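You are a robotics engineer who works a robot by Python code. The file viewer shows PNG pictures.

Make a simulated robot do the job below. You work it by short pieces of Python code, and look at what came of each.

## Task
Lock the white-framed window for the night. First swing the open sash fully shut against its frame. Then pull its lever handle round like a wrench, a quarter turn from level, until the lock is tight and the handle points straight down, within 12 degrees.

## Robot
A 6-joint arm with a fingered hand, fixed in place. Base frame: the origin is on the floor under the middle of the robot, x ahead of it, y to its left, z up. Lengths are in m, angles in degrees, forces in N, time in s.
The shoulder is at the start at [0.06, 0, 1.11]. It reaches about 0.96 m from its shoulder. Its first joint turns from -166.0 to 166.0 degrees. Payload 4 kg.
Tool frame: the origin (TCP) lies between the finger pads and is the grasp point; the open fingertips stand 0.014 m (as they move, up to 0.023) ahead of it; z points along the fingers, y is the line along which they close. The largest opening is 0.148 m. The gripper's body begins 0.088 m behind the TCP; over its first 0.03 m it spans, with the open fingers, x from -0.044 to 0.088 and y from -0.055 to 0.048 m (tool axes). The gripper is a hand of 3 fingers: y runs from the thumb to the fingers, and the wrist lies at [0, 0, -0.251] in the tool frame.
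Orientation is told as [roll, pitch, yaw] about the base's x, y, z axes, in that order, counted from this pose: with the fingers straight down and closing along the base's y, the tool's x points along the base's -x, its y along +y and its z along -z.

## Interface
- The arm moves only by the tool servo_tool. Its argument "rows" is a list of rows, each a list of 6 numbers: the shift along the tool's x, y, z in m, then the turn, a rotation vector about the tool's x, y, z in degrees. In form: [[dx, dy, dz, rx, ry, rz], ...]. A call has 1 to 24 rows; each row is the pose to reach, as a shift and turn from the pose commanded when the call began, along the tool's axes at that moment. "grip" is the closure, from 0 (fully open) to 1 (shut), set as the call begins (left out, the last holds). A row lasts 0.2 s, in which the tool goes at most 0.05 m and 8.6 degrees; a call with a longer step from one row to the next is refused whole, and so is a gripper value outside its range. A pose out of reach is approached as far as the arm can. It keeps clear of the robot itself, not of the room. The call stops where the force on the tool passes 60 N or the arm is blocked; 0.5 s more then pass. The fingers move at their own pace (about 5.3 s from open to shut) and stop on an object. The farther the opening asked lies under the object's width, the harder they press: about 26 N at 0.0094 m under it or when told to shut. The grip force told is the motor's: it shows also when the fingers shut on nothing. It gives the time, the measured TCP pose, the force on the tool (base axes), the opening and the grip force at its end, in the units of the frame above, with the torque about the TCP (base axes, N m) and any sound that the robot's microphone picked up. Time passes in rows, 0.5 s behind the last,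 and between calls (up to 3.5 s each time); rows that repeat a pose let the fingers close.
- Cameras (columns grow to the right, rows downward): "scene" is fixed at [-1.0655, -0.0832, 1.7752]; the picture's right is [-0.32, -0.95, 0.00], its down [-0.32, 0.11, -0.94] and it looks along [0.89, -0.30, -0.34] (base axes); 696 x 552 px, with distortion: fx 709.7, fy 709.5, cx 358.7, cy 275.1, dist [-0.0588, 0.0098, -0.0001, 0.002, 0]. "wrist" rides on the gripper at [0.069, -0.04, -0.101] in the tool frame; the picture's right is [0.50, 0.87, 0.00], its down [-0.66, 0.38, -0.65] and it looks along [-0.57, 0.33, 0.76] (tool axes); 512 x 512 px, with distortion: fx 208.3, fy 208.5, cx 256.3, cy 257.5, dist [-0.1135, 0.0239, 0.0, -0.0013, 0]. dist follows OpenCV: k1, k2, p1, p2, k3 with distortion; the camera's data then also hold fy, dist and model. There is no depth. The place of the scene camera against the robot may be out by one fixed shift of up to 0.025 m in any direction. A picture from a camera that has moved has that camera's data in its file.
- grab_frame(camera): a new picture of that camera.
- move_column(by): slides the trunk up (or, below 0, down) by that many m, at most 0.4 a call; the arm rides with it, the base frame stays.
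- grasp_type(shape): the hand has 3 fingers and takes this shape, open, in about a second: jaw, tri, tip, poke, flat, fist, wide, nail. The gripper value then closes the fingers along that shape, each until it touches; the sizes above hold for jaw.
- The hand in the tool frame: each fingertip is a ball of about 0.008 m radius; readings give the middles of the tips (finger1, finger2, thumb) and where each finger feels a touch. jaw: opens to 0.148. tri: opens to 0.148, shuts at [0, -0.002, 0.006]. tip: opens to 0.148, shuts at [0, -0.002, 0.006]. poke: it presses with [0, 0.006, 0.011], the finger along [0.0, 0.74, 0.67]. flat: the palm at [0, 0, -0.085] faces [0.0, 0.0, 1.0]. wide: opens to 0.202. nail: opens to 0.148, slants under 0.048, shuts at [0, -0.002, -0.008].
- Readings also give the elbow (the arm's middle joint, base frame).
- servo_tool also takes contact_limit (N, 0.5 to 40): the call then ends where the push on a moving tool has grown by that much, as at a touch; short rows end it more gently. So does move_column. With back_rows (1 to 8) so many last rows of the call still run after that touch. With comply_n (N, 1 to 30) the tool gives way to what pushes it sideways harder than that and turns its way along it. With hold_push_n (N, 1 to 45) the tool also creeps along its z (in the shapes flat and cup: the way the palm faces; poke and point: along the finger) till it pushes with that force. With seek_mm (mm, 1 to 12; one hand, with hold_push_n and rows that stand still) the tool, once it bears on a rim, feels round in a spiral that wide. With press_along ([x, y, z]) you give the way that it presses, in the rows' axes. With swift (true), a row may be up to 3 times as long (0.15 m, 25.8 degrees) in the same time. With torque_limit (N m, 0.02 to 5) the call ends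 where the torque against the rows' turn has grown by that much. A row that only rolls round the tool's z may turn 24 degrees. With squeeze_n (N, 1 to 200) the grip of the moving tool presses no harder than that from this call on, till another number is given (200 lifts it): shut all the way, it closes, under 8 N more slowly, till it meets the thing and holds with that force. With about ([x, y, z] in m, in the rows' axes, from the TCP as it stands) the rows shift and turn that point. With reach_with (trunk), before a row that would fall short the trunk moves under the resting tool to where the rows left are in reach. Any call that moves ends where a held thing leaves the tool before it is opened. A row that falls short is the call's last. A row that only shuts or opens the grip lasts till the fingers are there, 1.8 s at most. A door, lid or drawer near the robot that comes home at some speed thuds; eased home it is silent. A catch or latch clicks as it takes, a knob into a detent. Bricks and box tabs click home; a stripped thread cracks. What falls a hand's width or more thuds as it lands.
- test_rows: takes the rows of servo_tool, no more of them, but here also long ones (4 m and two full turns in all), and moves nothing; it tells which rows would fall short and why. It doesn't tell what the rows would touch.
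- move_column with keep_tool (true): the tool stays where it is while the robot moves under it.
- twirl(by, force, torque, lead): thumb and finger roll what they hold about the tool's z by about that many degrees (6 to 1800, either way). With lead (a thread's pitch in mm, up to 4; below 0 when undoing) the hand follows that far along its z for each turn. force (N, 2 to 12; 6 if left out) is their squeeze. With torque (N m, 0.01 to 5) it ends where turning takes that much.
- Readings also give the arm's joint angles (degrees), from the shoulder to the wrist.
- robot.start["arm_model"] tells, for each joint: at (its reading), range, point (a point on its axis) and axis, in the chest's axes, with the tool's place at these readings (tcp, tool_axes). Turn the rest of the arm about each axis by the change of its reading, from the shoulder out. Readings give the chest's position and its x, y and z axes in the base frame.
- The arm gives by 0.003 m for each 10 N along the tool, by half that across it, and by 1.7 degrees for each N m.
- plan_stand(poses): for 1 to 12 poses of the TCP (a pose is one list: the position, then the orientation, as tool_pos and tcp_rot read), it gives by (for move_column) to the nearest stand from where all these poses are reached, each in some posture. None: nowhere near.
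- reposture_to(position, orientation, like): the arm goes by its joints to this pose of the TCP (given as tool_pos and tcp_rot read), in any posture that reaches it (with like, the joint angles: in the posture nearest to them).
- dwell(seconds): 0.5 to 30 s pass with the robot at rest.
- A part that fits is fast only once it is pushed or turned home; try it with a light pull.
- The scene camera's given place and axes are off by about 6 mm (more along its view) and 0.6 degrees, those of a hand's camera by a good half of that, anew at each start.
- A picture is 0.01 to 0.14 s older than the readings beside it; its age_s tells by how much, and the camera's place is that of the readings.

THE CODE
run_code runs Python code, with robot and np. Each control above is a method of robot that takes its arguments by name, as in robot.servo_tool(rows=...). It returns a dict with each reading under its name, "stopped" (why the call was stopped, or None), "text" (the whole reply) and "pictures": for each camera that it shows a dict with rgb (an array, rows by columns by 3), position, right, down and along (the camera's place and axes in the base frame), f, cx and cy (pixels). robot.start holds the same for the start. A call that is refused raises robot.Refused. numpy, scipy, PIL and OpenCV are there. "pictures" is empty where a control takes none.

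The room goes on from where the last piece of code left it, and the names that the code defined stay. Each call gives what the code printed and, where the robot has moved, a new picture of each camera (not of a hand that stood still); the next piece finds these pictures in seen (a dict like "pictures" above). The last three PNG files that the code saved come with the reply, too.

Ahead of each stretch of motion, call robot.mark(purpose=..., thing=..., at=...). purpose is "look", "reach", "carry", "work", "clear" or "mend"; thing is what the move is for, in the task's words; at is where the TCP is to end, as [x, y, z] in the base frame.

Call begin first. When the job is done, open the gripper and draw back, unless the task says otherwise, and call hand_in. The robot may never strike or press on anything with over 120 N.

Request:
begin()

```text
The code runs in /workdir/runs/start0.
clock: 0.0
tool_pos: [0.1203, -0.3173, 1.4274]
tcp_rot: [-0.2, -0.1, 0.0]
contact_force: [-0.9, -0.8, -0.2]
wrist_torque: [-0.01, 0.03, 0.02]
gripper_width: 0.1478
grasp_force: 0.1
shape: jaw
fingertips: [[0.0712, 0.0407, 0.0055], [-0.0716, 0.0408, 0.0057], [-0.0006, -0.0817, 0.0058]]
joint angles: [79.1, 4.1, 0.0, 57.7, -74.2, 163.9, 116.7]
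elbow: [0.073, -0.0639, 1.498]
trunk travel left (down, up): [-0.541, 0.049]
chest position: [-0.0014, -0.0008, 1.1078]
chest axes: [[1.0, 0.0004, 0.0004], [-0.0004, 1.0, 0.0001], [-0.0004, -0.0001, 1.0]]
at 0 s; pictures: scene, wrist
```

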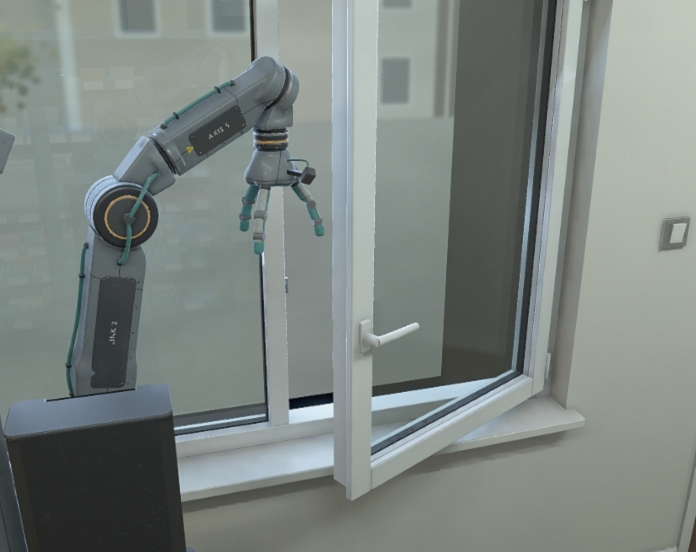

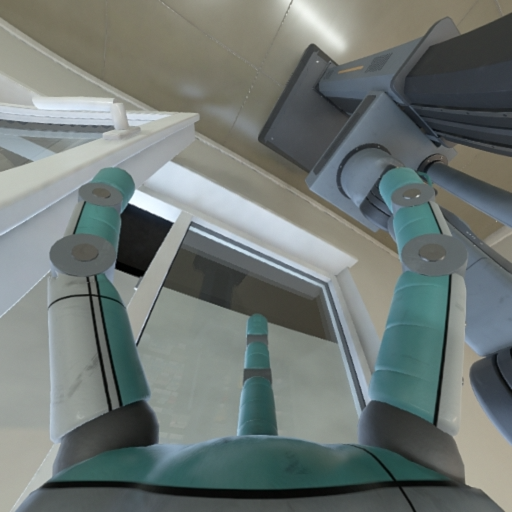

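```python
import numpy as np, cv2
from PIL import Image
st=robot.start
for k,v in st.items():
    if k!='pictures': print(k, v)
for c,p in st['pictures'].items():
    print(c,{k:v for k,v in p.items() if k!='rgb'})
s=st['pictures']['scene']['rgb']; w=st['pictures']['wrist']['rgb']
Image.fromarray(s).resize((1392,1104),Image.LANCZOS).save('s.png')
Image.fromarray(w).resize((1280,1280),Image.LANCZOS).save('w.png')
```

```text
stopped None
text clock: 0.0
tool_pos: [0.1203, -0.3173, 1.4274]
tcp_rot: [-0.2, -0.1, 0.0]
contact_force: [-0.9, -0.8, -0.2]
wrist_torque: [-0.01, 0.03, 0.02]
gripper_width: 0.1478
grasp_force: 0.1
shape: jaw
fingertips: [[0.0712, 0.0407, 0.0055], [-0.0716, 0.0408, 0.0057], [-0.0006, -0.0817, 0.0058]]
joint angles: [79.1, 4.1, 0.0, 57.7, -74.2, 163.9, 116.7]
elbow: [0.073, -0.0639, 1.498]
trunk travel left (down, up): [-0.541, 0.049]
chest position: [-0.0014, -0.0008, 1.1078]
chest axes: [[1.0, 0.0004, 0.0004], [-0.0004, 1.0, 0.0001], [-0.0004, -0.0001, 1.0]]
clock 0.0
tool_pos [0.1203, -0.3173, 1.4274]
tcp_rot [-0.2, -0.1, 0.0]
contact_force [-0.9, -0.8, -0.2]
wrist_torque [-0.01, 0.03, 0.02]
gripper_width 0.1478
grasp_force 0.1
shape jaw
fingertips [[0.0712, 0.0407, 0.0055], [-0.0716, 0.0408, 0.0057], [-0.0006, -0.0817, 0.0058]]
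joint angles [79.1, 4.1, 0.0, 57.7, -74.2, 163.9, 116.7]
elbow [0.073, -0.0639, 1.498]
trunk travel left (down, up) [-0.541, 0.049]
chest position [-0.0014, -0.0008, 1.1078]
chest axes [[1.0, 0.0004, 0.0004], [-0.0004, 1.0, 0.0001], [-0.0004, -0.0001, 1.0]]
arm_model {'at': [79.14, 4.1, 0.0, 57.72, -74.16, 163.87, 116.68], 'range': [[-164.0, 164.0], [-84.0, 118.0], [0.0, 0.0], [2.0, 147.0], [-164.0, 164.0], [-164.0, 164.0], [-172.0, 172.0]], 'point': [[0.0604, 0.0001, -0.1655], [0.0605, 0.0001, 0.0005], [0.0621, -0.0081, 0.1178], [0.073, -0.0642, 0.3889], [0.0863, -0.1331, 0.4692], [0.1215, -0.3167, 0.5694], [0.1216, -0.3169, 0.4994]], 'axis': [[-0.0004, -0.0001, -1.0], [0.9821, 0.1884, -0.0005], [0.0, 0.0, 0.0], [0.9821, 0.1884, -0.0005], [0.1663, -0.8656, 0.4723], [0.389, -0.7749, -0.4982], [0.0002, -0.0025, -1.0]], 'slides': [False, False, False, False, False, False, False], 'tcp': [0.1216, -0.3173, 0.3187], 'tool_axes': [[-1.0, -0.0002, -0.0002], [-0.0002, 1.0, -0.0025], [0.0002, -0.0025, -1.0]]}
scene {'position': array([-1.0655, -0.0832,  1.7752]), 'right': array([-0.3195, -0.9476,  0.    ]), 'down': array([-0.3222,  0.1086, -0.9404]), 'along': array([ 0.8911, -0.3004, -0.3401]), 'f': 709.7, 'cx': 358.7, 'cy': 275.1, 'fy': 709.5, 'dist': array([-0.0588,  0.0098, -0.0001,  0.002 ,  0.    ]), 'model': 'radial', 'age_s': 0.031}
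wrist {'position': array([ 0.0515, -0.357 ,  1.5285]), 'right': array([-0.5007,  0.8656, -0.0039]), 'down': array([0.6535, 0.381 , 0.6541]), 'along': array([ 0.5677,  0.3249, -0.7564]), 'f': 208.3, 'cx': 256.3, 'cy': 257.5, 'fy': 208.5, 'dist': array([-0.1135,  0.0239,  0.    , -0.0013,  0.    ]), 'model': 'radial', 'age_s': 0.015}
at 0 s; pictures: s.png, w.png
```

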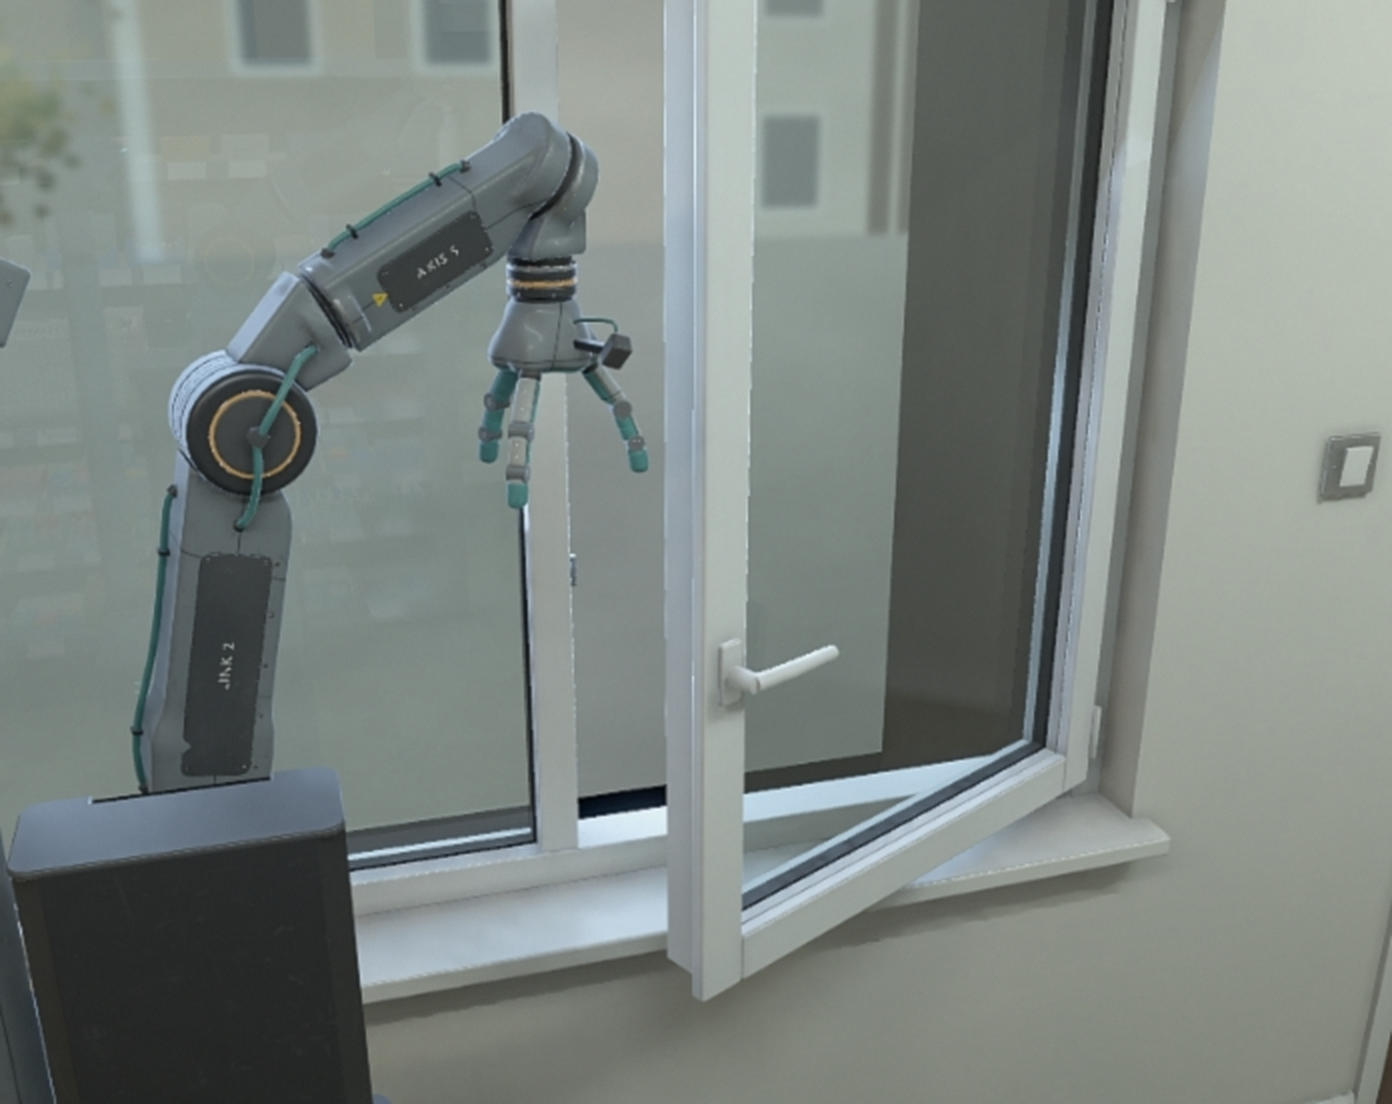

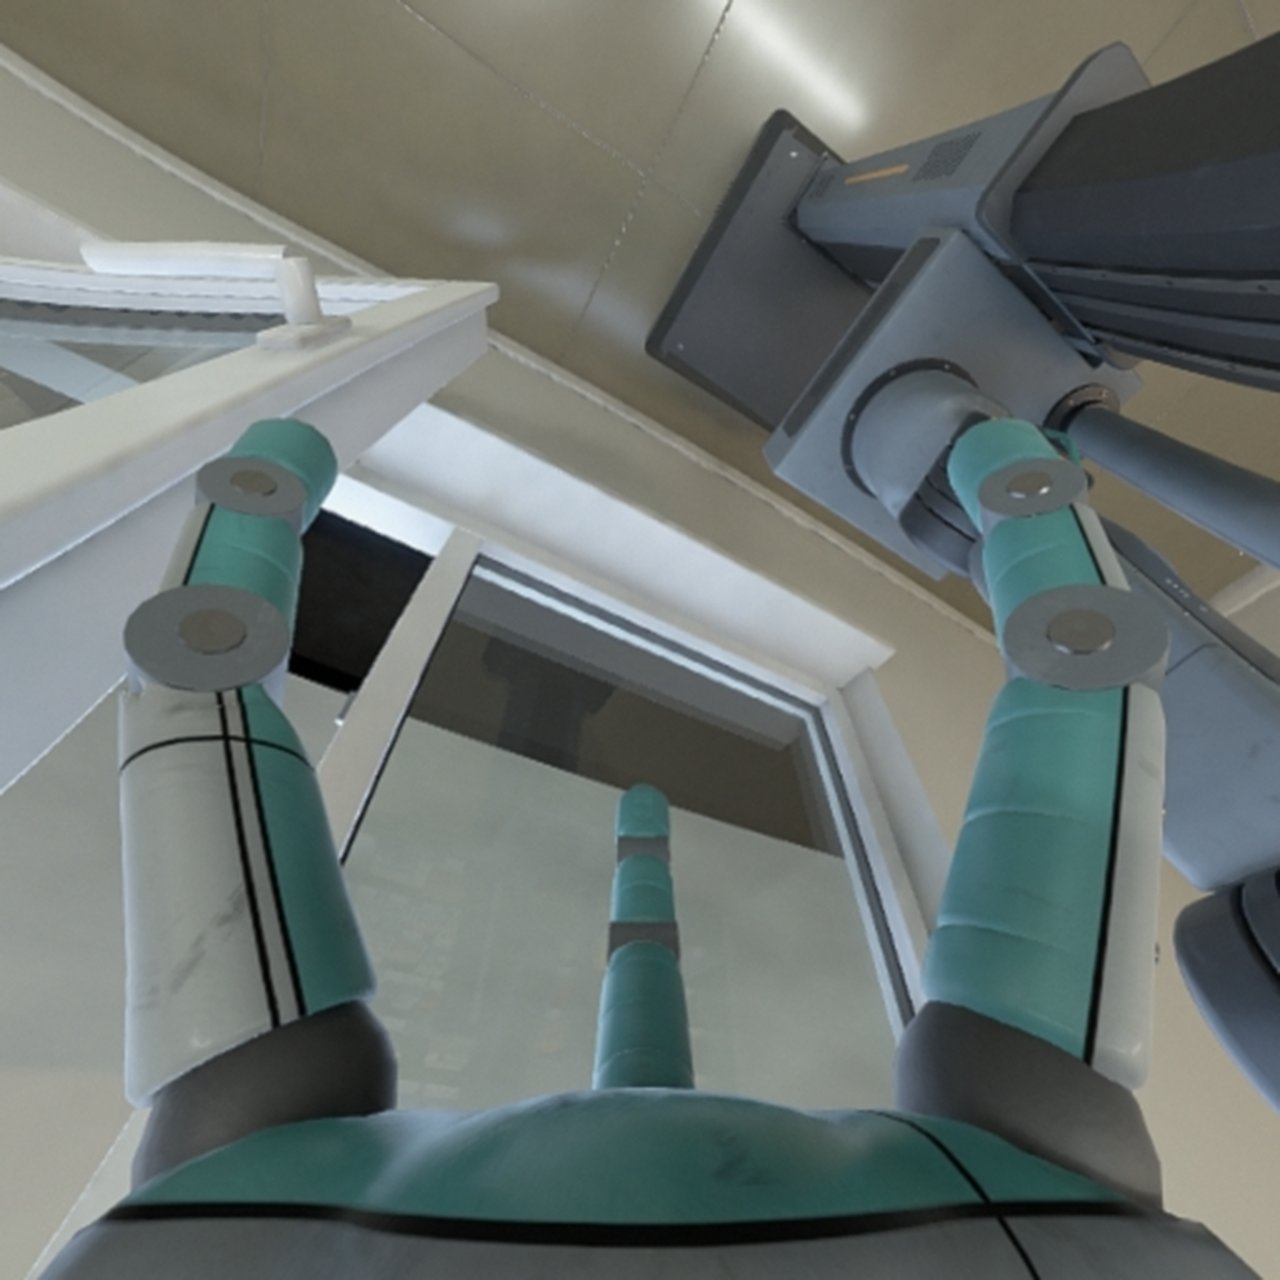

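```python
from PIL import ImageDraw
def crop(rgb,x0,y0,x1,y1,k,name,step=10,pts=None,gain=False):
    a=rgb[y0:y1,x0:x1].astype(float)
    if gain:
        lo,hi=np.percentile(a,1),np.percentile(a,99.5); a=np.clip((a-lo)/(hi-lo),0,1)*255
    im=Image.fromarray(a.astype(np.uint8)).resize(((x1-x0)*k,(y1-y0)*k),Image.BICUBIC)
    d=ImageDraw.Draw(im)
    for x in range((x0//step+1)*step,x1,step):
        X=(x-x0+.5)*k; d.line([(X,0),(X,8)],fill=(255,0,0)); d.text((X+2,8),str(x),fill=(255,0,0))
    for y in range((y0//step+1)*step,y1,step):
        Y=(y-y0+.5)*k; d.line([(0,Y),(8,Y)],fill=(255,0,0)); d.text((10,Y-4),str(y),fill=(255,0,0))
    for x in range((x0//step+1)*step,x1,step):
        for y in range((y0//step+1)*step,y1,step):
            X=(x-x0+.5)*k;Y=(y-y0+.5)*k; d.ellipse([X-1,Y-1,X+1,Y+1],fill=(255,0,0))
    if pts is not None:
        for p in pts:
            X=(p[0]-x0+.5)*k;Y=(p[1]-y0+.5)*k; d.ellipse([X-3,Y-3,X+3,Y+3],outline=(0,0,255))
    im.save(name)
crop(s,320,300,440,380,10,'a.png')
crop(w,20,80,220,180,6,'b.png')
crop(s,320,330,600,520,5,'c.png',step=20)
```

```text
at 0 s; pictures: a.png, b.png, c.png
```

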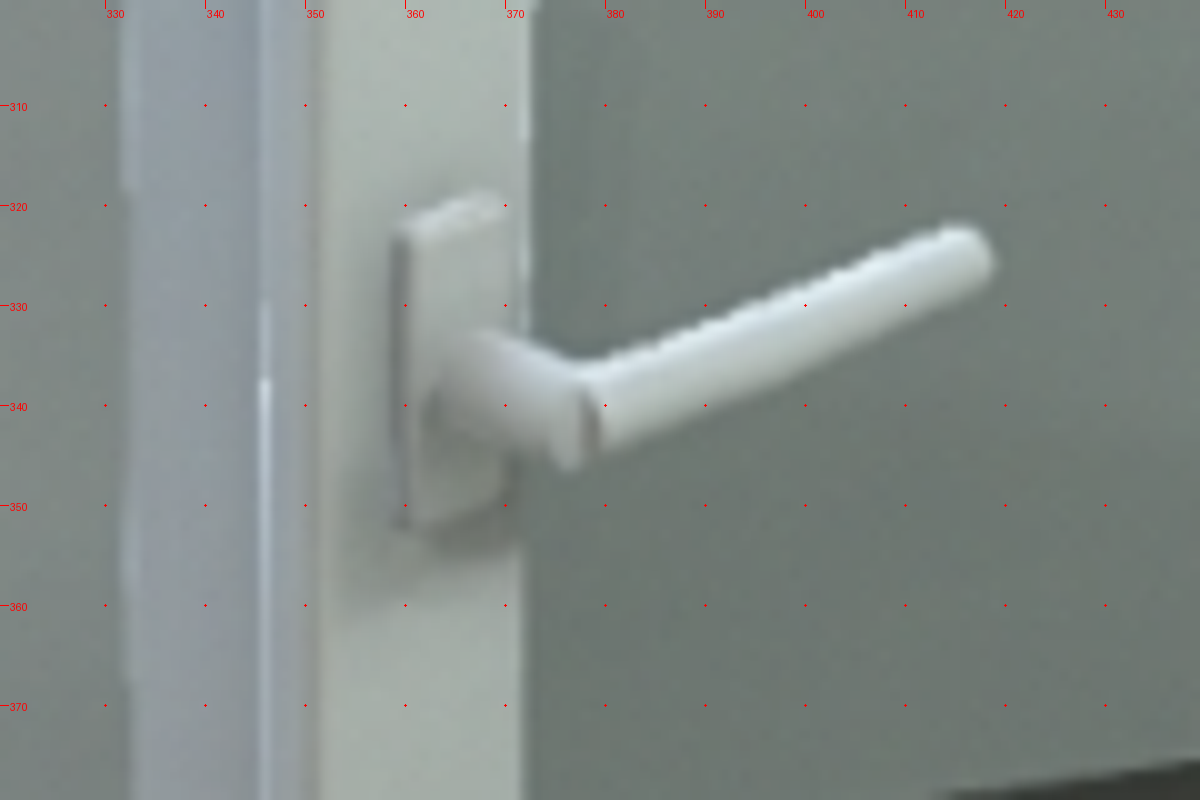

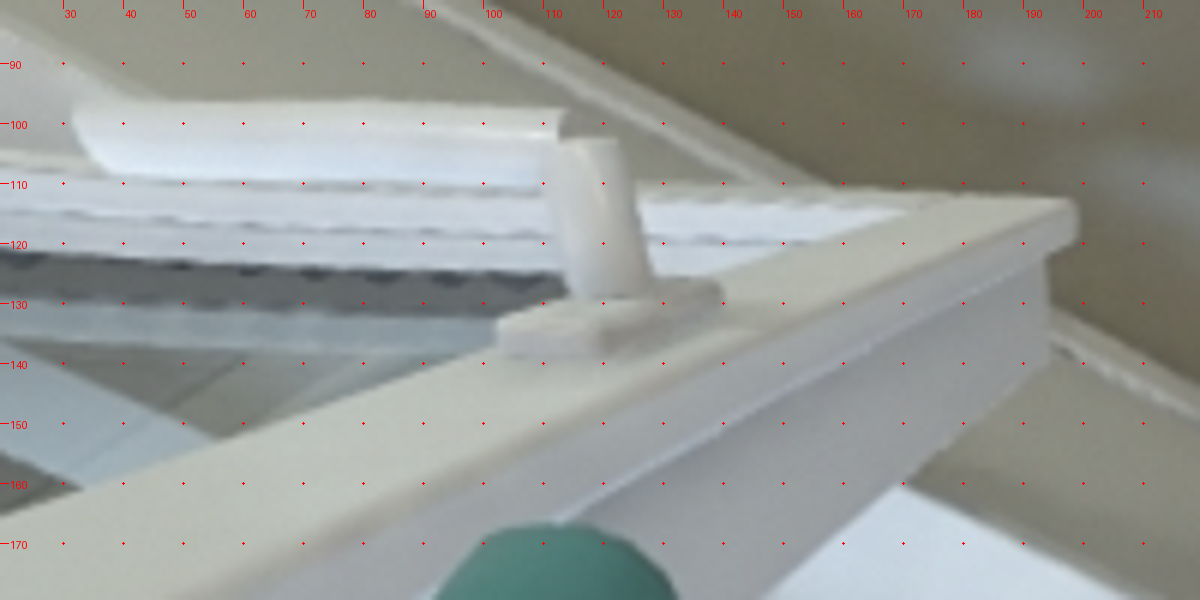

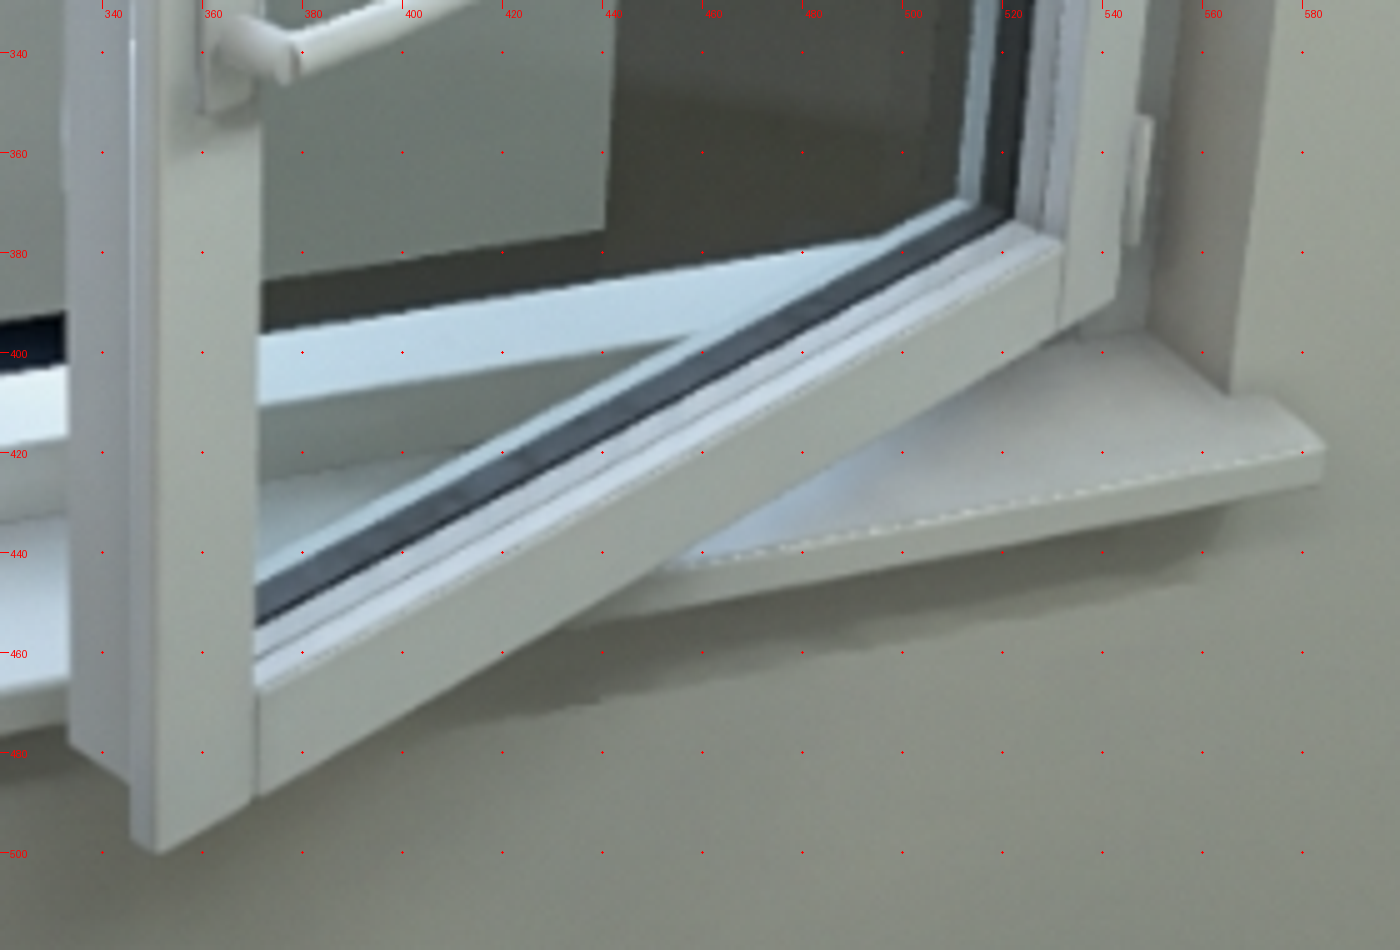

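```python
np.set_printoptions(precision=4,suppress=True)
def Kof(c): return np.array([[c['f'],0,c['cx']],[0,c.get('fy',c['f']),c['cy']],[0,0,1.]])
def Rof(c): return np.array([c['right'],c['down'],c['along']],float)
def ray(c,uv):
    n=cv2.undistortPointsIter(np.array([[uv]],float),Kof(c),np.array(c['dist'],float),None,None,(cv2.TERM_CRITERIA_COUNT|cv2.TERM_CRITERIA_EPS,200,1e-10))[0,0]
    d=Rof(c).T@np.array([n[0],n[1],1]); return np.array(c['position'],float),d/np.linalg.norm(d)
def proj(c,P):
    P=np.atleast_2d(np.array(P,float)); q=(P-c['position'])@Rof(c).T
    return cv2.projectPoints(q,np.zeros(3),np.zeros(3),Kof(c),np.array(c['dist'],float))[0][:,0]
def tri(obs):
    A=np.zeros((3,3));b=np.zeros(3);rs=[]
    for c,uv in obs:
        o,d=ray(c,uv);M=np.eye(3)-np.outer(d,d);A+=M;b+=M@o;rs.append((o,M))
    P=np.linalg.solve(A,b); return P,[round(float(np.linalg.norm(M@(P-o))),4) for o,M in rs]
def onz(c,uv,z):
    o,d=ray(c,uv); return o+d*(z-o[2])/d[2]
def onx(c,uv,x):
    o,d=ray(c,uv); return o+d*(x-o[0])/d[0]
S0=st['pictures']['scene'];W0=st['pictures']['wrist']
pairs={'sash corner':((351,500),(198.5,113)),'sash back corner':((333.5,478),(194,140)),'neck end':((376.5,342),(116.5,102.5)),'lever end':((416,326),(35,102)),
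'rose top left front':((360.5,323.5),(119,134)),'rose top right front':((370,320),(102.5,133)),'rose bot left front':((361,353),(139,127)),
'mullion bottom right':((289,423.5),(182.5,211)),'mullion bottom left':((269,422),(193,216.5))}
for k,(a,b) in pairs.items(): print(k,*tri([(S0,a),(W0,b)]))
from scipy.spatial.transform import Rotation as Rot
R0=np.diag([-1.,1,-1])
def Rt(rpy): return Rot.from_euler('xyz',rpy,degrees=True).as_matrix()@R0
def rpy(R): return Rot.from_matrix(R@R0.T).as_euler('xyz',degrees=True)
tips=np.array(st['tool_pos'])+np.array(st['fingertips'])@Rt(st['tcp_rot']).T
print(tips,proj(S0,tips),proj(W0,tips))
crop(s,220,170,340,300,8,'a.png',pts=proj(S0,tips))
crop(s,160,380,340,510,7,'b.png')
crop(w,100,140,380,320,5,'c.png',step=20,pts=proj(W0,tips))
```

```text
sash corner [ 0.1968 -0.4896  0.7551] [0.0004, 0.0004]
sash back corner [ 0.2786 -0.4725  0.7623] [0.001, 0.001]
neck end [ 0.1665 -0.5382  1.1561] [0.0015, 0.0015]
lever end [ 0.2272 -0.6537  1.1524] [0.0048, 0.0048]
rose top left front [ 0.198  -0.5137  1.1871] [0.0007, 0.0007]
rose top right front [ 0.2083 -0.5378  1.1873] [0.0005, 0.0005]
rose bot left front [ 0.1983 -0.5142  1.1195] [0.0001, 0.0001]
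mullion bottom right [ 0.5643 -0.4272  0.7524] [0.0069, 0.0069]
mullion bottom left [ 0.5554 -0.3752  0.7723] [0.0032, 0.0032]
[[ 0.0491 -0.2766  1.4216]
 [ 0.1919 -0.2765  1.4217]
 [ 0.1209 -0.399   1.4219]] [[254.2415 246.3049]
 [239.6357 224.0537]
 [314.2363 228.1198]] [[387.9224 181.8293]
 [256.0315 315.6826]
 [125.5343 182.8314]]
at 0 s; pictures: a.png, b.png, c.png
```

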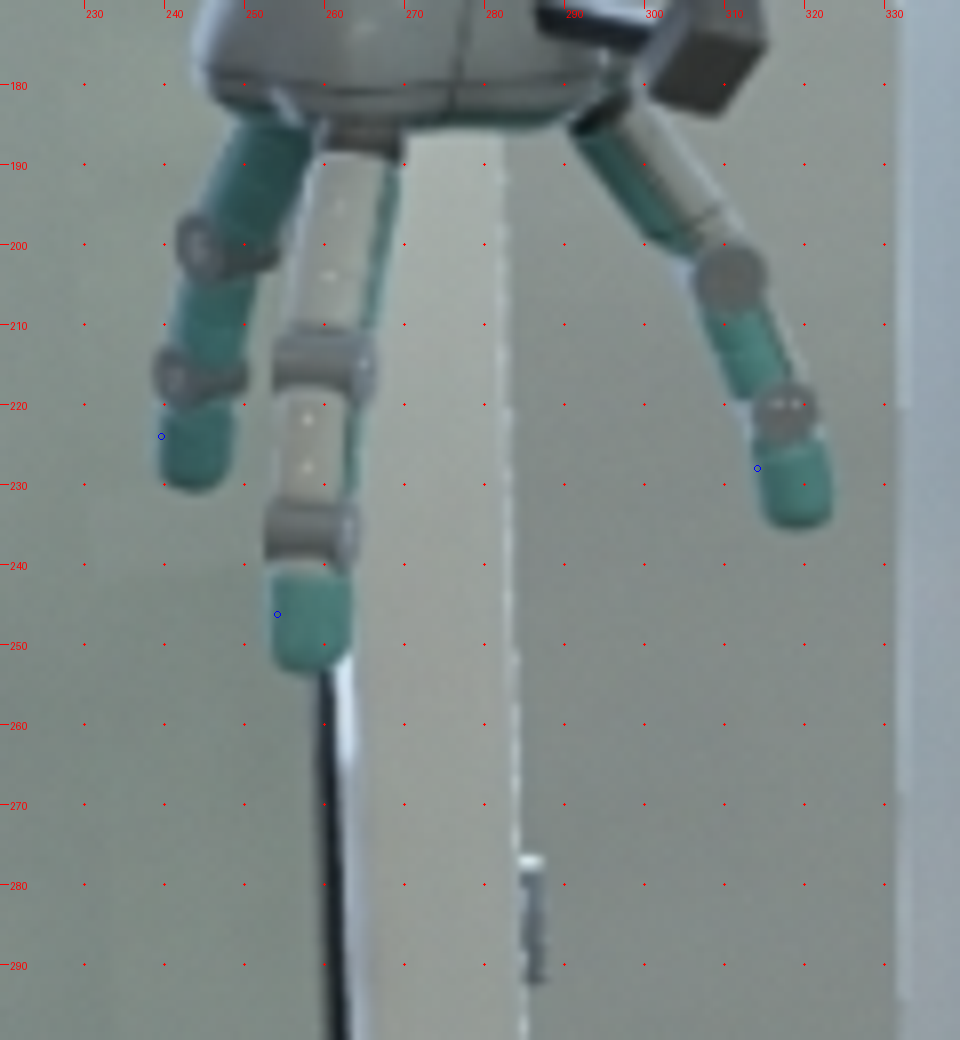

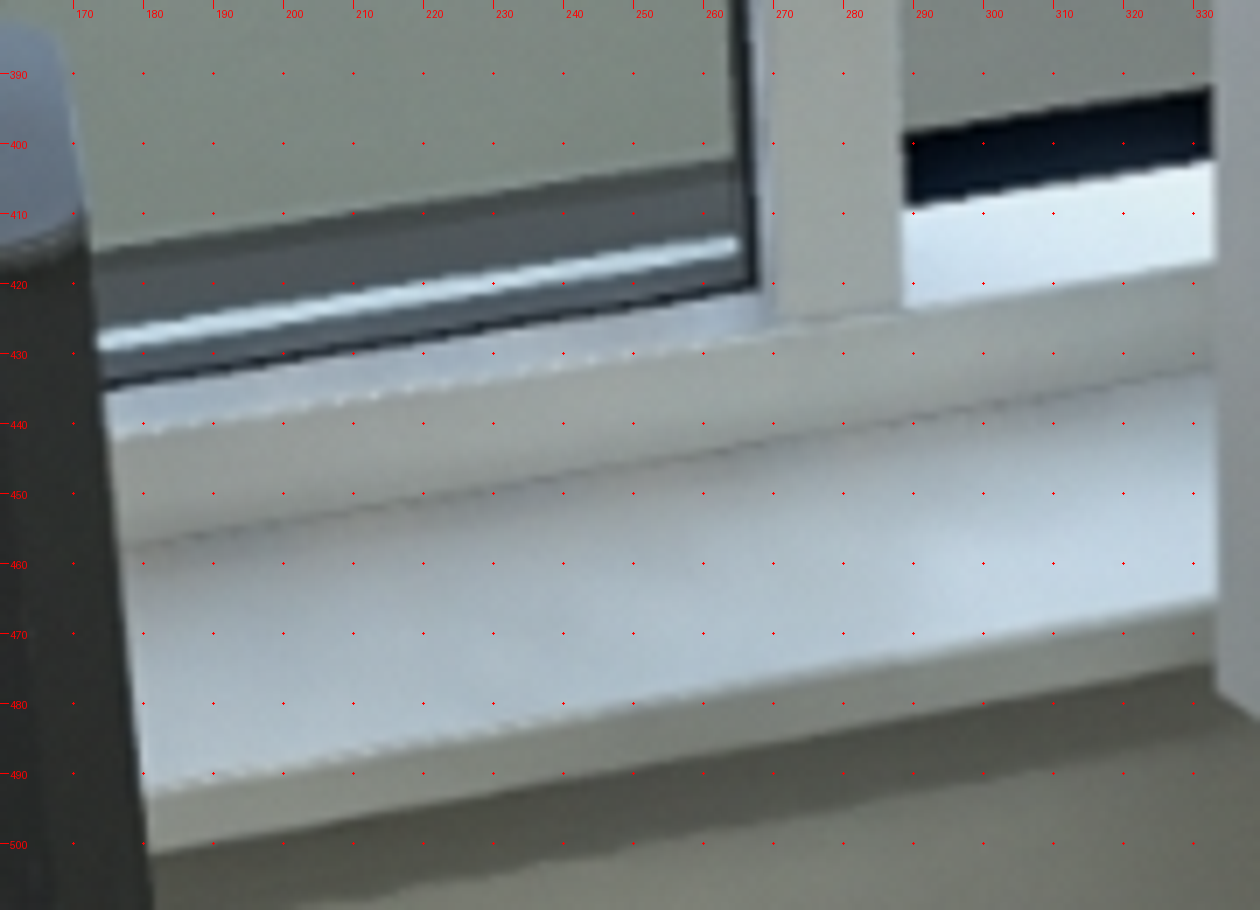

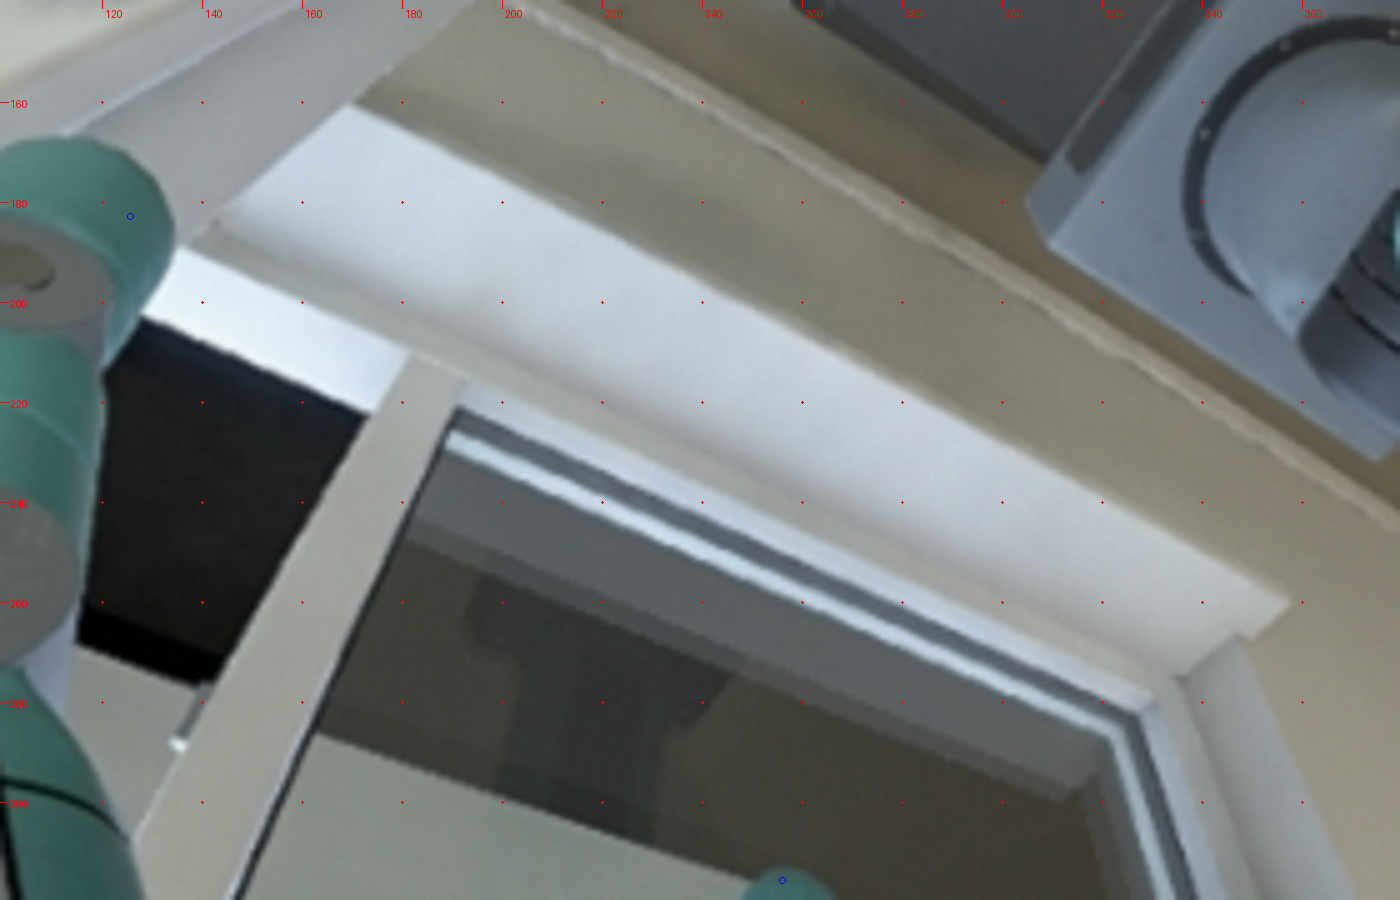

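```python
obs=np.array([(258.3,248.8),(243.8,226.3),(319,231)])
off=(obs-proj(S0,tips)).mean(0); print(off)
def corr(c,frac):
    c=dict(c); D=1.27
    c['position']=np.array(c['position'])-frac*(off[0]*c['right']+off[1]*c['down'])*D/c['f']
    c['cx']=c['cx']+(1-frac)*off[0]; c['cy']=c['cy']+(1-frac)*off[1]; return c
pairs['mullion bottom right']=((288.5,423.7),(182,209.5)); pairs['mullion bottom left']=((270,426),(192,215.5))
pairs['keeper top']=((286,277),(135,288.5))
for fr in (0,0.5,1):
    S=corr(S0,fr); print('frac',fr)
    P={k:tri([(S,a),(W0,b)]) for k,(a,b) in pairs.items()}
    for k in P: print('  ',k,*P[k])
    z=P['sash corner'][0][2]
    A=onz(S,(351,500),z);B=onz(S,(542.5,389),z); print('  sash',A,B,np.linalg.norm(A-B),np.degrees(np.arctan2(*(A-B)[[1,0]])))
    z2=P['mullion bottom right'][0][2]
    a=onz(S,(176,441.5),z2);b=onz(S,(457,396),z2);print('  frame edge',a,b,np.degrees(np.arctan2(*(a-b)[[1,0]])))
    a=onz(S,(181,492),z2-.05);b=onz(S,(584,418.5),z2-.05);print('  sill edge',a,b,np.degrees(np.arctan2(*(a-b)[[1,0]])))
    a=onz(W0,(357,259.5),z2-.05);b=onz(W0,(169,160),z2-.05);print('  sill edge W',a,b,np.degrees(np.arctan2(*(a-b)[[1,0]])))
    a=onz(W0,(329,278.5),z2);b=onz(W0,(136,188.5),z2);print('  frame edge W',a,b,np.degrees(np.arctan2(*(a-b)[[1,0]])))
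    a=onz(W0,(198.5,112.5),z);b=onz(W0,(127,110),z);print('  sash edge W',a,b,np.degrees(np.arctan2(*(a-b)[[1,0]])))
    a=onz(W0,(110,124.5),z+.07);b=onz(W0,(22,121),z+.07);print('  sash gasket W',a,b,np.degrees(np.arctan2(*(a-b)[[1,0]])))
```

```text
[4.3288 2.5405]
frac 0
   sash corner [ 0.1957 -0.4835  0.7653] [0.0039, 0.0039]
   sash back corner [ 0.2763 -0.4662  0.7732] [0.0037, 0.0037]
   neck end [ 0.1636 -0.5304  1.1657] [0.0043, 0.0043]
   lever end [ 0.2214 -0.6423  1.1637] [0.0066, 0.0066]
   rose top left front [ 0.1937 -0.5058  1.197 ] [0.0037, 0.0037]
   rose top right front [ 0.2033 -0.5292  1.1977] [0.0033, 0.0033]
   rose bot left front [ 0.1949 -0.5069  1.1293] [0.0033, 0.0033]
   mullion bottom right [ 0.5515 -0.421   0.7678] [0.0024, 0.0024]
   mullion bottom left [ 0.5612 -0.374   0.7637] [0.0038, 0.0038]
   keeper top [ 0.5824 -0.4341  1.1717] [0.0005, 0.0005]
  sash [ 0.1958 -0.4795  0.7653] [ 0.5047 -1.1664  0.7653] 0.7531343630943058 114.21425081134164
  frame edge [ 0.558  -0.1247  0.7678] [ 0.5447 -0.9095  0.7678] 89.02479831656426
  sill edge [ 0.4108 -0.1192  0.7178] [ 0.3895 -1.2355  0.7178] 88.90719250994985
  sill edge W [0.4019 0.4619 0.7178] [ 0.4041 -0.5381  0.7178] 90.12845960526623
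  frame edge W [0.5546 0.3819 0.7678] [ 0.5506 -0.6145  0.7678] 89.76991996126735
  sash edge W [ 0.1936 -0.4879  0.7653] [ 0.2931 -0.697   0.7653] 115.44280955287184
  sash gasket W [ 0.3342 -0.7069  0.8353] [ 0.4537 -0.9585  0.8353] 115.39021420923554
frac 0.5
   sash corner [ 0.1958 -0.4842  0.7642] [0.0035, 0.0035]
   sash back corner [ 0.2766 -0.467   0.7719] [0.0031, 0.0031]
   neck end [ 0.1637 -0.5309  1.1651] [0.0042, 0.0042]
   lever end [ 0.2219 -0.6433  1.1628] [0.0065, 0.0065]
   rose top left front [ 0.194  -0.5063  1.1964] [0.0035, 0.0035]
   rose top right front [ 0.2037 -0.5298  1.197 ] [0.0032, 0.0032]
   rose bot left front [ 0.1951 -0.5074  1.1286] [0.003, 0.003]
   mullion bottom right [ 0.5526 -0.4221  0.7657] [0.0015, 0.0015]
   mullion bottom left [ 0.5622 -0.3751  0.7618] [0.0028, 0.0028]
   keeper top [ 0.5841 -0.4352  1.1702] [0.0014, 0.0014]
  sash [ 0.196  -0.4806  0.7642] [ 0.503  -1.1683  0.7642] 0.7531160529343379 114.05828583261312
  frame edge [ 0.5591 -0.1263  0.7657] [ 0.5448 -0.9122  0.7657] 88.95318937807023
  sill edge [ 0.4121 -0.1205  0.7157] [ 0.3894 -1.2385  0.7157] 88.83824455584856
  sill edge W [0.4028 0.464  0.7157] [ 0.4051 -0.5386  0.7157] 90.12845960526622
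  frame edge W [0.556  0.384  0.7657] [ 0.552  -0.6152  0.7657] 89.76991996126735
  sash edge W [ 0.1938 -0.4881  0.7642] [ 0.2934 -0.6975  0.7642] 115.44280955287184
  sash gasket W [ 0.3347 -0.7074  0.8342] [ 0.4543 -0.9595  0.8342] 115.39021420923552
frac 1
   sash corner [ 0.1959 -0.4848  0.7631] [0.003, 0.003]
   sash back corner [ 0.2769 -0.4677  0.7705] [0.0026, 0.0026]
   neck end [ 0.1639 -0.5313  1.1645] [0.004, 0.004]
   lever end [ 0.2224 -0.6442  1.1618] [0.0063, 0.0063]
   rose top left front [ 0.1943 -0.5068  1.1958] [0.0033, 0.0033]
   rose top right front [ 0.204  -0.5304  1.1963] [0.003, 0.003]
   rose bot left front [ 0.1954 -0.5079  1.1279] [0.0028, 0.0028]
   mullion bottom right [ 0.5537 -0.4233  0.7636] [0.0005, 0.0005]
   mullion bottom left [ 0.5631 -0.3761  0.7599] [0.0018, 0.0018]
   keeper top [ 0.5856 -0.4363  1.1688] [0.0022, 0.0022]
  sash [ 0.1961 -0.4817  0.7631] [ 0.5013 -1.1702  0.7631] 0.7531028933323112 113.90311017152139
  frame edge [ 0.5602 -0.1279  0.7636] [ 0.5448 -0.9149  0.7636] 88.88196488144392
  sill edge [ 0.4133 -0.1217  0.7136] [ 0.3893 -1.2414  0.7136] 88.76963747030788
  sill edge W [0.4037 0.4661 0.7136] [ 0.406  -0.539   0.7136] 90.12845960526622
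  frame edge W [0.5574 0.3861 0.7636] [ 0.5534 -0.6159  0.7636] 89.76991996126735
  sash edge W [ 0.194  -0.4883  0.7631] [ 0.2938 -0.698   0.7631] 115.44280955287184
  sash gasket W [ 0.3351 -0.708   0.8331] [ 0.455  -0.9605  0.8331] 115.39021420923554
at 0 s; pictures: none, as the robot has not moved
```

```python
from scipy.optimize import least_squares
am=st['arm_model']; q0=np.array(am['at']); rng=np.array(am['range']); chest=np.array(st['chest position'])
def fk(q,dz=0,allp=False):
    R=np.eye(3);t=np.zeros(3);ps=[]
    for i in range(7):
        a=np.array(am['axis'][i]);p=np.array(am['point'][i]); ps.append(R@p+t+chest+[0,0,dz])
        if np.linalg.norm(a)<.5: continue
        Ri=Rot.from_rotvec(a/np.linalg.norm(a)*np.radians(q[i]-q0[i])).as_matrix()
        t=t+R@(p-Ri@p);R=R@Ri
    P=R@np.array(am['tcp'])+t+chest+[0,0,dz];RR=R@np.array(am['tool_axes']).T
    return (P,RR,ps) if allp else (P,RR)
idx=[0,1,3,4,5,6]
def ik(P,R,qs,dz=0):
    def f(x):
        q=np.zeros(7);q[idx]=x;p,r=fk(q,dz)
        return np.r_[(p-P)*1000,Rot.from_matrix(r@R.T).as_rotvec(degrees=True)*3]
    x0=np.clip(np.array(qs)[idx],rng[idx,0]+.01,rng[idx,1]-.01)
    r=least_squares(f,x0,bounds=(rng[idx,0],rng[idx,1]));q=np.zeros(7);q[idx]=r.x
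    return q,np.linalg.norm(r.fun)
def Rz(a): return Rot.from_euler('z',a,degrees=True).as_matrix()
def Rx(a): return Rot.from_euler('x',a,degrees=True).as_matrix()
RA=np.array([[0,1,0],[0,0,1],[1,0,0.]]).T  # fingers on top
RB=np.array([[0,-1,0],[0,0,-1],[1,0,0.]]).T
def slerp(Ra,Rb,t): return Ra@Rot.from_rotvec(Rot.from_matrix(Ra.T@Rb).as_rotvec()*t).as_matrix()
Ps=np.array(st['tool_pos']);Rs=Rt(st['tcp_rot'])
H=np.array([0.52,-1.17,0]);G=np.array([0.2,-0.608,1.16])
for nm,RG in (('A',RA),('B',RB)):
    print(nm);q=q0.copy();Pp=np.array([0.11,-0.61,1.16]);Rp=Rz(4)@RG
    path=[(Ps+(Pp-Ps)*t+np.array([-0.05,0,0])*np.sin(np.pi*t),slerp(Rs,Rp,t)) for t in np.linspace(0,1,11)]
    path+=[(G,Rz(14)@RG)]
    path+=[(H+Rz(-a)@(G-H),Rz(14-a)@RG) for a in (5,10,15,20,25)]
    Gc,Rc=path[-1];pv=Gc+[0,0.085,0]
    path+=[(pv+Rx(a)@(Gc-pv),Rx(a)@Rc) for a in (15,30,45,60,75,90)]
    for P,R in path:
        q,e=ik(P,R,q);print(P.round(3),q.round(0),round(e,1))
```

```text
A
[ 0.12  -0.317  1.427] [ 79.   4.   0.  58. -74. 164. 117.] 0.2
[ 0.104 -0.347  1.401] [ 88.   9.   0.  58. -66. 164. 118.] 3.4
[ 0.089 -0.376  1.374] [ 95.  14.   0.  58. -58. 164. 121.] 7.7
[ 0.077 -0.405  1.347] [100.  20.   0.  58. -51. 164. 125.] 11.9
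[ 0.069 -0.434  1.32 ] [104.  26.   0.  58. -43. 164. 130.] 15.1
[ 0.065 -0.464  1.294] [106.  32.   0.  57. -35. 164. 137.] 16.1
[ 0.067 -0.493  1.267] [108.  39.   0.  55. -27. 164. 144.] 14.3
[ 0.073 -0.522  1.24 ] [109.  46.   0.  53. -19. 164. 152.] 9.1
[ 0.083 -0.551  1.213] [109.  53.   0.  49. -10. 164. 160.] 0.8
[ 0.096 -0.581  1.187] [108.  59.   0.  49.   6. 156. 172.] 5.7
[ 0.11 -0.61  1.16] [107.  66.   0.  49.  14. 158. 172.] 26.8
[ 0.2   -0.608  1.16 ] [ 99.  70.   0.  39.  10. 164. 172.] 27.9
[ 0.25  -0.582  1.16 ] [ 95.  58.   0.  70.  33. 138. 172.] 36.3
[ 0.302 -0.561  1.16 ] [ 91.  51.   0.  87.  50. 123. 172.] 36.3
[ 0.356 -0.544  1.16 ] [ 85.  47.   0.  98.  65. 112. 172.] 34.1
[ 0.412 -0.532  1.16 ] [ 78.  44.   0. 104.  79. 103. 172.] 31.4
[ 0.467 -0.525  1.16 ] [ 70.  42.   0. 107.  95.  94. 172.] 29.1
[ 0.467 -0.523  1.138] [ 69.  45.   0. 111.  97. 101. 172.] 54.3
[ 0.467 -0.514  1.118] [ 68.  49.   0. 115.  97. 110. 172.] 78.6
[ 0.467 -0.501  1.1  ] [ 67.  52.   0. 119.  93. 121. 172.] 101.3
[ 0.467 -0.483  1.086] [ 65.  57.   0. 121.  83. 137. 172.] 120.8
[ 0.467 -0.462  1.078] [ 63.  61.   0. 122.  63. 162. 172.] 133.3
[ 0.467 -0.44   1.075] [ 62.  60.   0. 128.  60. 164. 172.] 142.4
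B
[ 0.12  -0.317  1.427] [ 79.   4.   0.  58. -74. 164. 117.] 0.2
[ 0.104 -0.347  1.401] [ 88.   0.   0.  68. -40. 131. 129.] 0.0
[ 0.089 -0.376  1.374] [ 97.  -1.   0.  77. -20. 114. 123.] 0.0
[ 0.077 -0.405  1.347] [104.   1.   0.  84.  -4. 104. 111.] 0.0
[ 0.069 -0.434  1.32 ] [110.   5.   0.  89.   9.  99.  96.] 0.0
[ 0.065 -0.464  1.294] [113.  10.   0.  91.  19.  98.  79.] 0.0
[ 0.067 -0.493  1.267] [115.  18.   0.  91.  27. 101.  63.] 0.0
[ 0.073 -0.522  1.24 ] [114.  27.   0.  88.  31. 107.  47.] 0.0
[ 0.083 -0.551  1.213] [113.  37.   0.  82.  32. 116.  32.] 0.0
[ 0.096 -0.581  1.187] [110.  48.   0.  72.  30. 127.  19.] 0.0
[ 0.11 -0.61  1.16] [108.  61.   0.  55.  26. 141.   7.] 0.0
[ 0.2   -0.608  1.16 ] [ 99.  65.   0.  46.  24. 144.  10.] 0.0
[ 0.25  -0.582  1.16 ] [ 95.  55.   0.  69.  37. 127.  10.] 0.0
[ 0.302 -0.561  1.16 ] [ 91.  49.   0.  83.  49. 115.  10.] 0.0
[ 0.356 -0.544  1.16 ] [ 85.  44.   0.  93.  62. 104.  10.] 0.0
[ 0.412 -0.532  1.16 ] [78. 42.  0. 99. 75. 95. 10.] 0.0
[ 0.467 -0.525  1.16 ] [ 71.  40.   0. 102.  89.  86.   9.] 0.0
[ 0.467 -0.523  1.138] [ 71.  41.   0. 102.  89.  84.  24.] 0.0
[ 0.467 -0.514  1.118] [ 71.  42.   0. 103.  87.  82.  38.] 0.0
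[ 0.467 -0.501  1.1  ] [ 71.  42.   0. 105.  86.  82.  53.] 0.0
[ 0.467 -0.483  1.086] [ 71.  42.   0. 106.  83.  82.  67.] 0.0
[ 0.467 -0.462  1.078] [ 70.  42.   0. 108.  81.  82.  81.] 0.0
[ 0.467 -0.44   1.075] [ 70.  41.   0. 110.  78.  84.  94.] 0.0
at 0 s; pictures: none, as the robot has not moved
```

```python
def mkrows(P0,R0_,poses):
    return [list(map(float,np.r_[R0_.T@(P-P0),Rot.from_matrix(R0_.T@R).as_rotvec(degrees=True)])) for P,R in poses]
def trap(n,k):
    v=np.minimum(1,np.minimum(np.arange(1,n+1),np.arange(n,0,-1))/(k+1.)); return np.cumsum(v)/v.sum()
def show(r): print(r['text'])
Pp=np.array([0.118,-0.618,1.162]);Rp=Rz(6)@RB
poses=[(Ps+(Pp-Ps)*t+np.array([-0.045,0,0])*np.sin(np.pi*t),slerp(Rs,Rp,t)) for t in trap(19,3)]
rows=mkrows(Ps,Rs,poses)
t=robot.test_rows(rows=rows);print(t['text'])
# clearance of hand points to the sash's free edge and the handle
edge=np.array([0.195,-0.485]);neck=np.array([0.164,-0.533,1.16]);lend=np.array([0.223,-0.648,1.16])
for i,(P,R) in enumerate(poses):
    rad=max(0.045,0.082-0.074*max(0,(i*0.2-0.2))/5.3)
    pts=np.array([[.866*rad,.5*rad,.012],[-.866*rad,.5*rad,.012],[0,-rad,.012],[.088,-.055,-.1],[-.044,0,-.1],[0,-.05,-.1]])@R.T+P
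    L=np.linspace(neck,lend,10)
    print(i,round(np.linalg.norm(pts[:,:2]-edge,axis=1).min(),3),round(np.linalg.norm(pts[:,None]-L[None],axis=2).min(),3),end=' | ')
```

```text
every row is in reach
fingertips at the last pose, as now bent (base frame): [[0.132, -0.688, 1.121], [0.117, -0.547, 1.121], [0.124, -0.617, 1.244]]
0 0.11 0.287 | 1 0.104 0.279 | 2 0.098 0.267 | 3 0.092 0.253 | 4 0.088 0.239 | 5 0.087 0.225 | 6 0.088 0.212 | 7 0.09 0.194 | 8 0.093 0.171 | 9 0.096 0.149 | 10 0.101 0.13 | 11 0.098 0.114 | 12 0.094 0.1 | 13 0.093 0.078 | 14 0.096 0.061 | 15 0.102 0.052 | 16 0.108 0.053 | 17 0.113 0.056 | 18 0.116 0.059 |
at 0 s; pictures: scene, wrist
```

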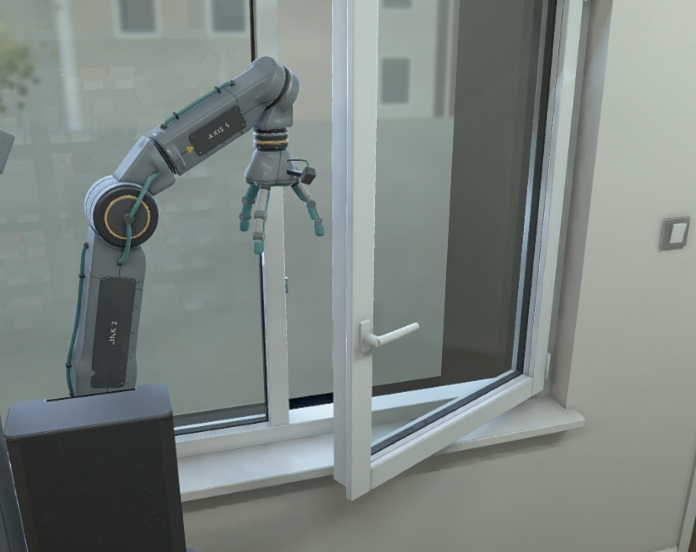

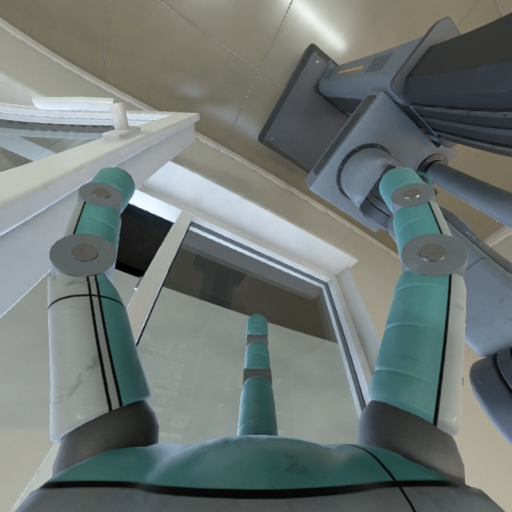

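```python
robot.mark(purpose="reach",thing="lever handle of the open sash",at=[float(x) for x in Pp])
r=robot.servo_tool(rows=rows,grip=0.5);show(r)
Pc,Rc=Pp.copy(),Rp.copy()
r1=r
S1=robot.grab_frame(camera='scene')['pictures']['scene'];W1=robot.grab_frame(camera='wrist')['pictures']['wrist']
crop(W1['rgb'],0,0,512,512,3,'a.png',step=20)
crop(S1['rgb'],320,270,520,420,6,'b.png')
```

```text
clock: 5.0
tool_pos: [0.1178, -0.618, 1.1621]
tcp_rot: [-90.0, -0.1, 96.0]
contact_force: [-0.4, 0.4, 0.2]
wrist_torque: [0.05, -0.01, -0.02]
gripper_width: 0.0734
grasp_force: 0.0
shape: jaw
fingertips: [[0.0393, 0.0218, 0.0063], [-0.0389, 0.0229, 0.0064], [0.0005, -0.0442, 0.0058]]
joint angles: [106.5, 63.8, 0.0, 48.9, 24.2, 143.5, 9.0]
elbow: [-0.0443, -0.3524, 1.2499]
joints allow a turn about the tool's z of: [160.0, -180.0]
trunk travel left (down, up): [-0.541, 0.049]
chest position: [-0.0004, -0.0002, 1.1083]
chest axes: [[1.0, 0.0, 0.0009], [0.0, 1.0, 0.001], [-0.0009, -0.001, 1.0]]
at 5 s; pictures: scene, wrist, a.png, b.png
```

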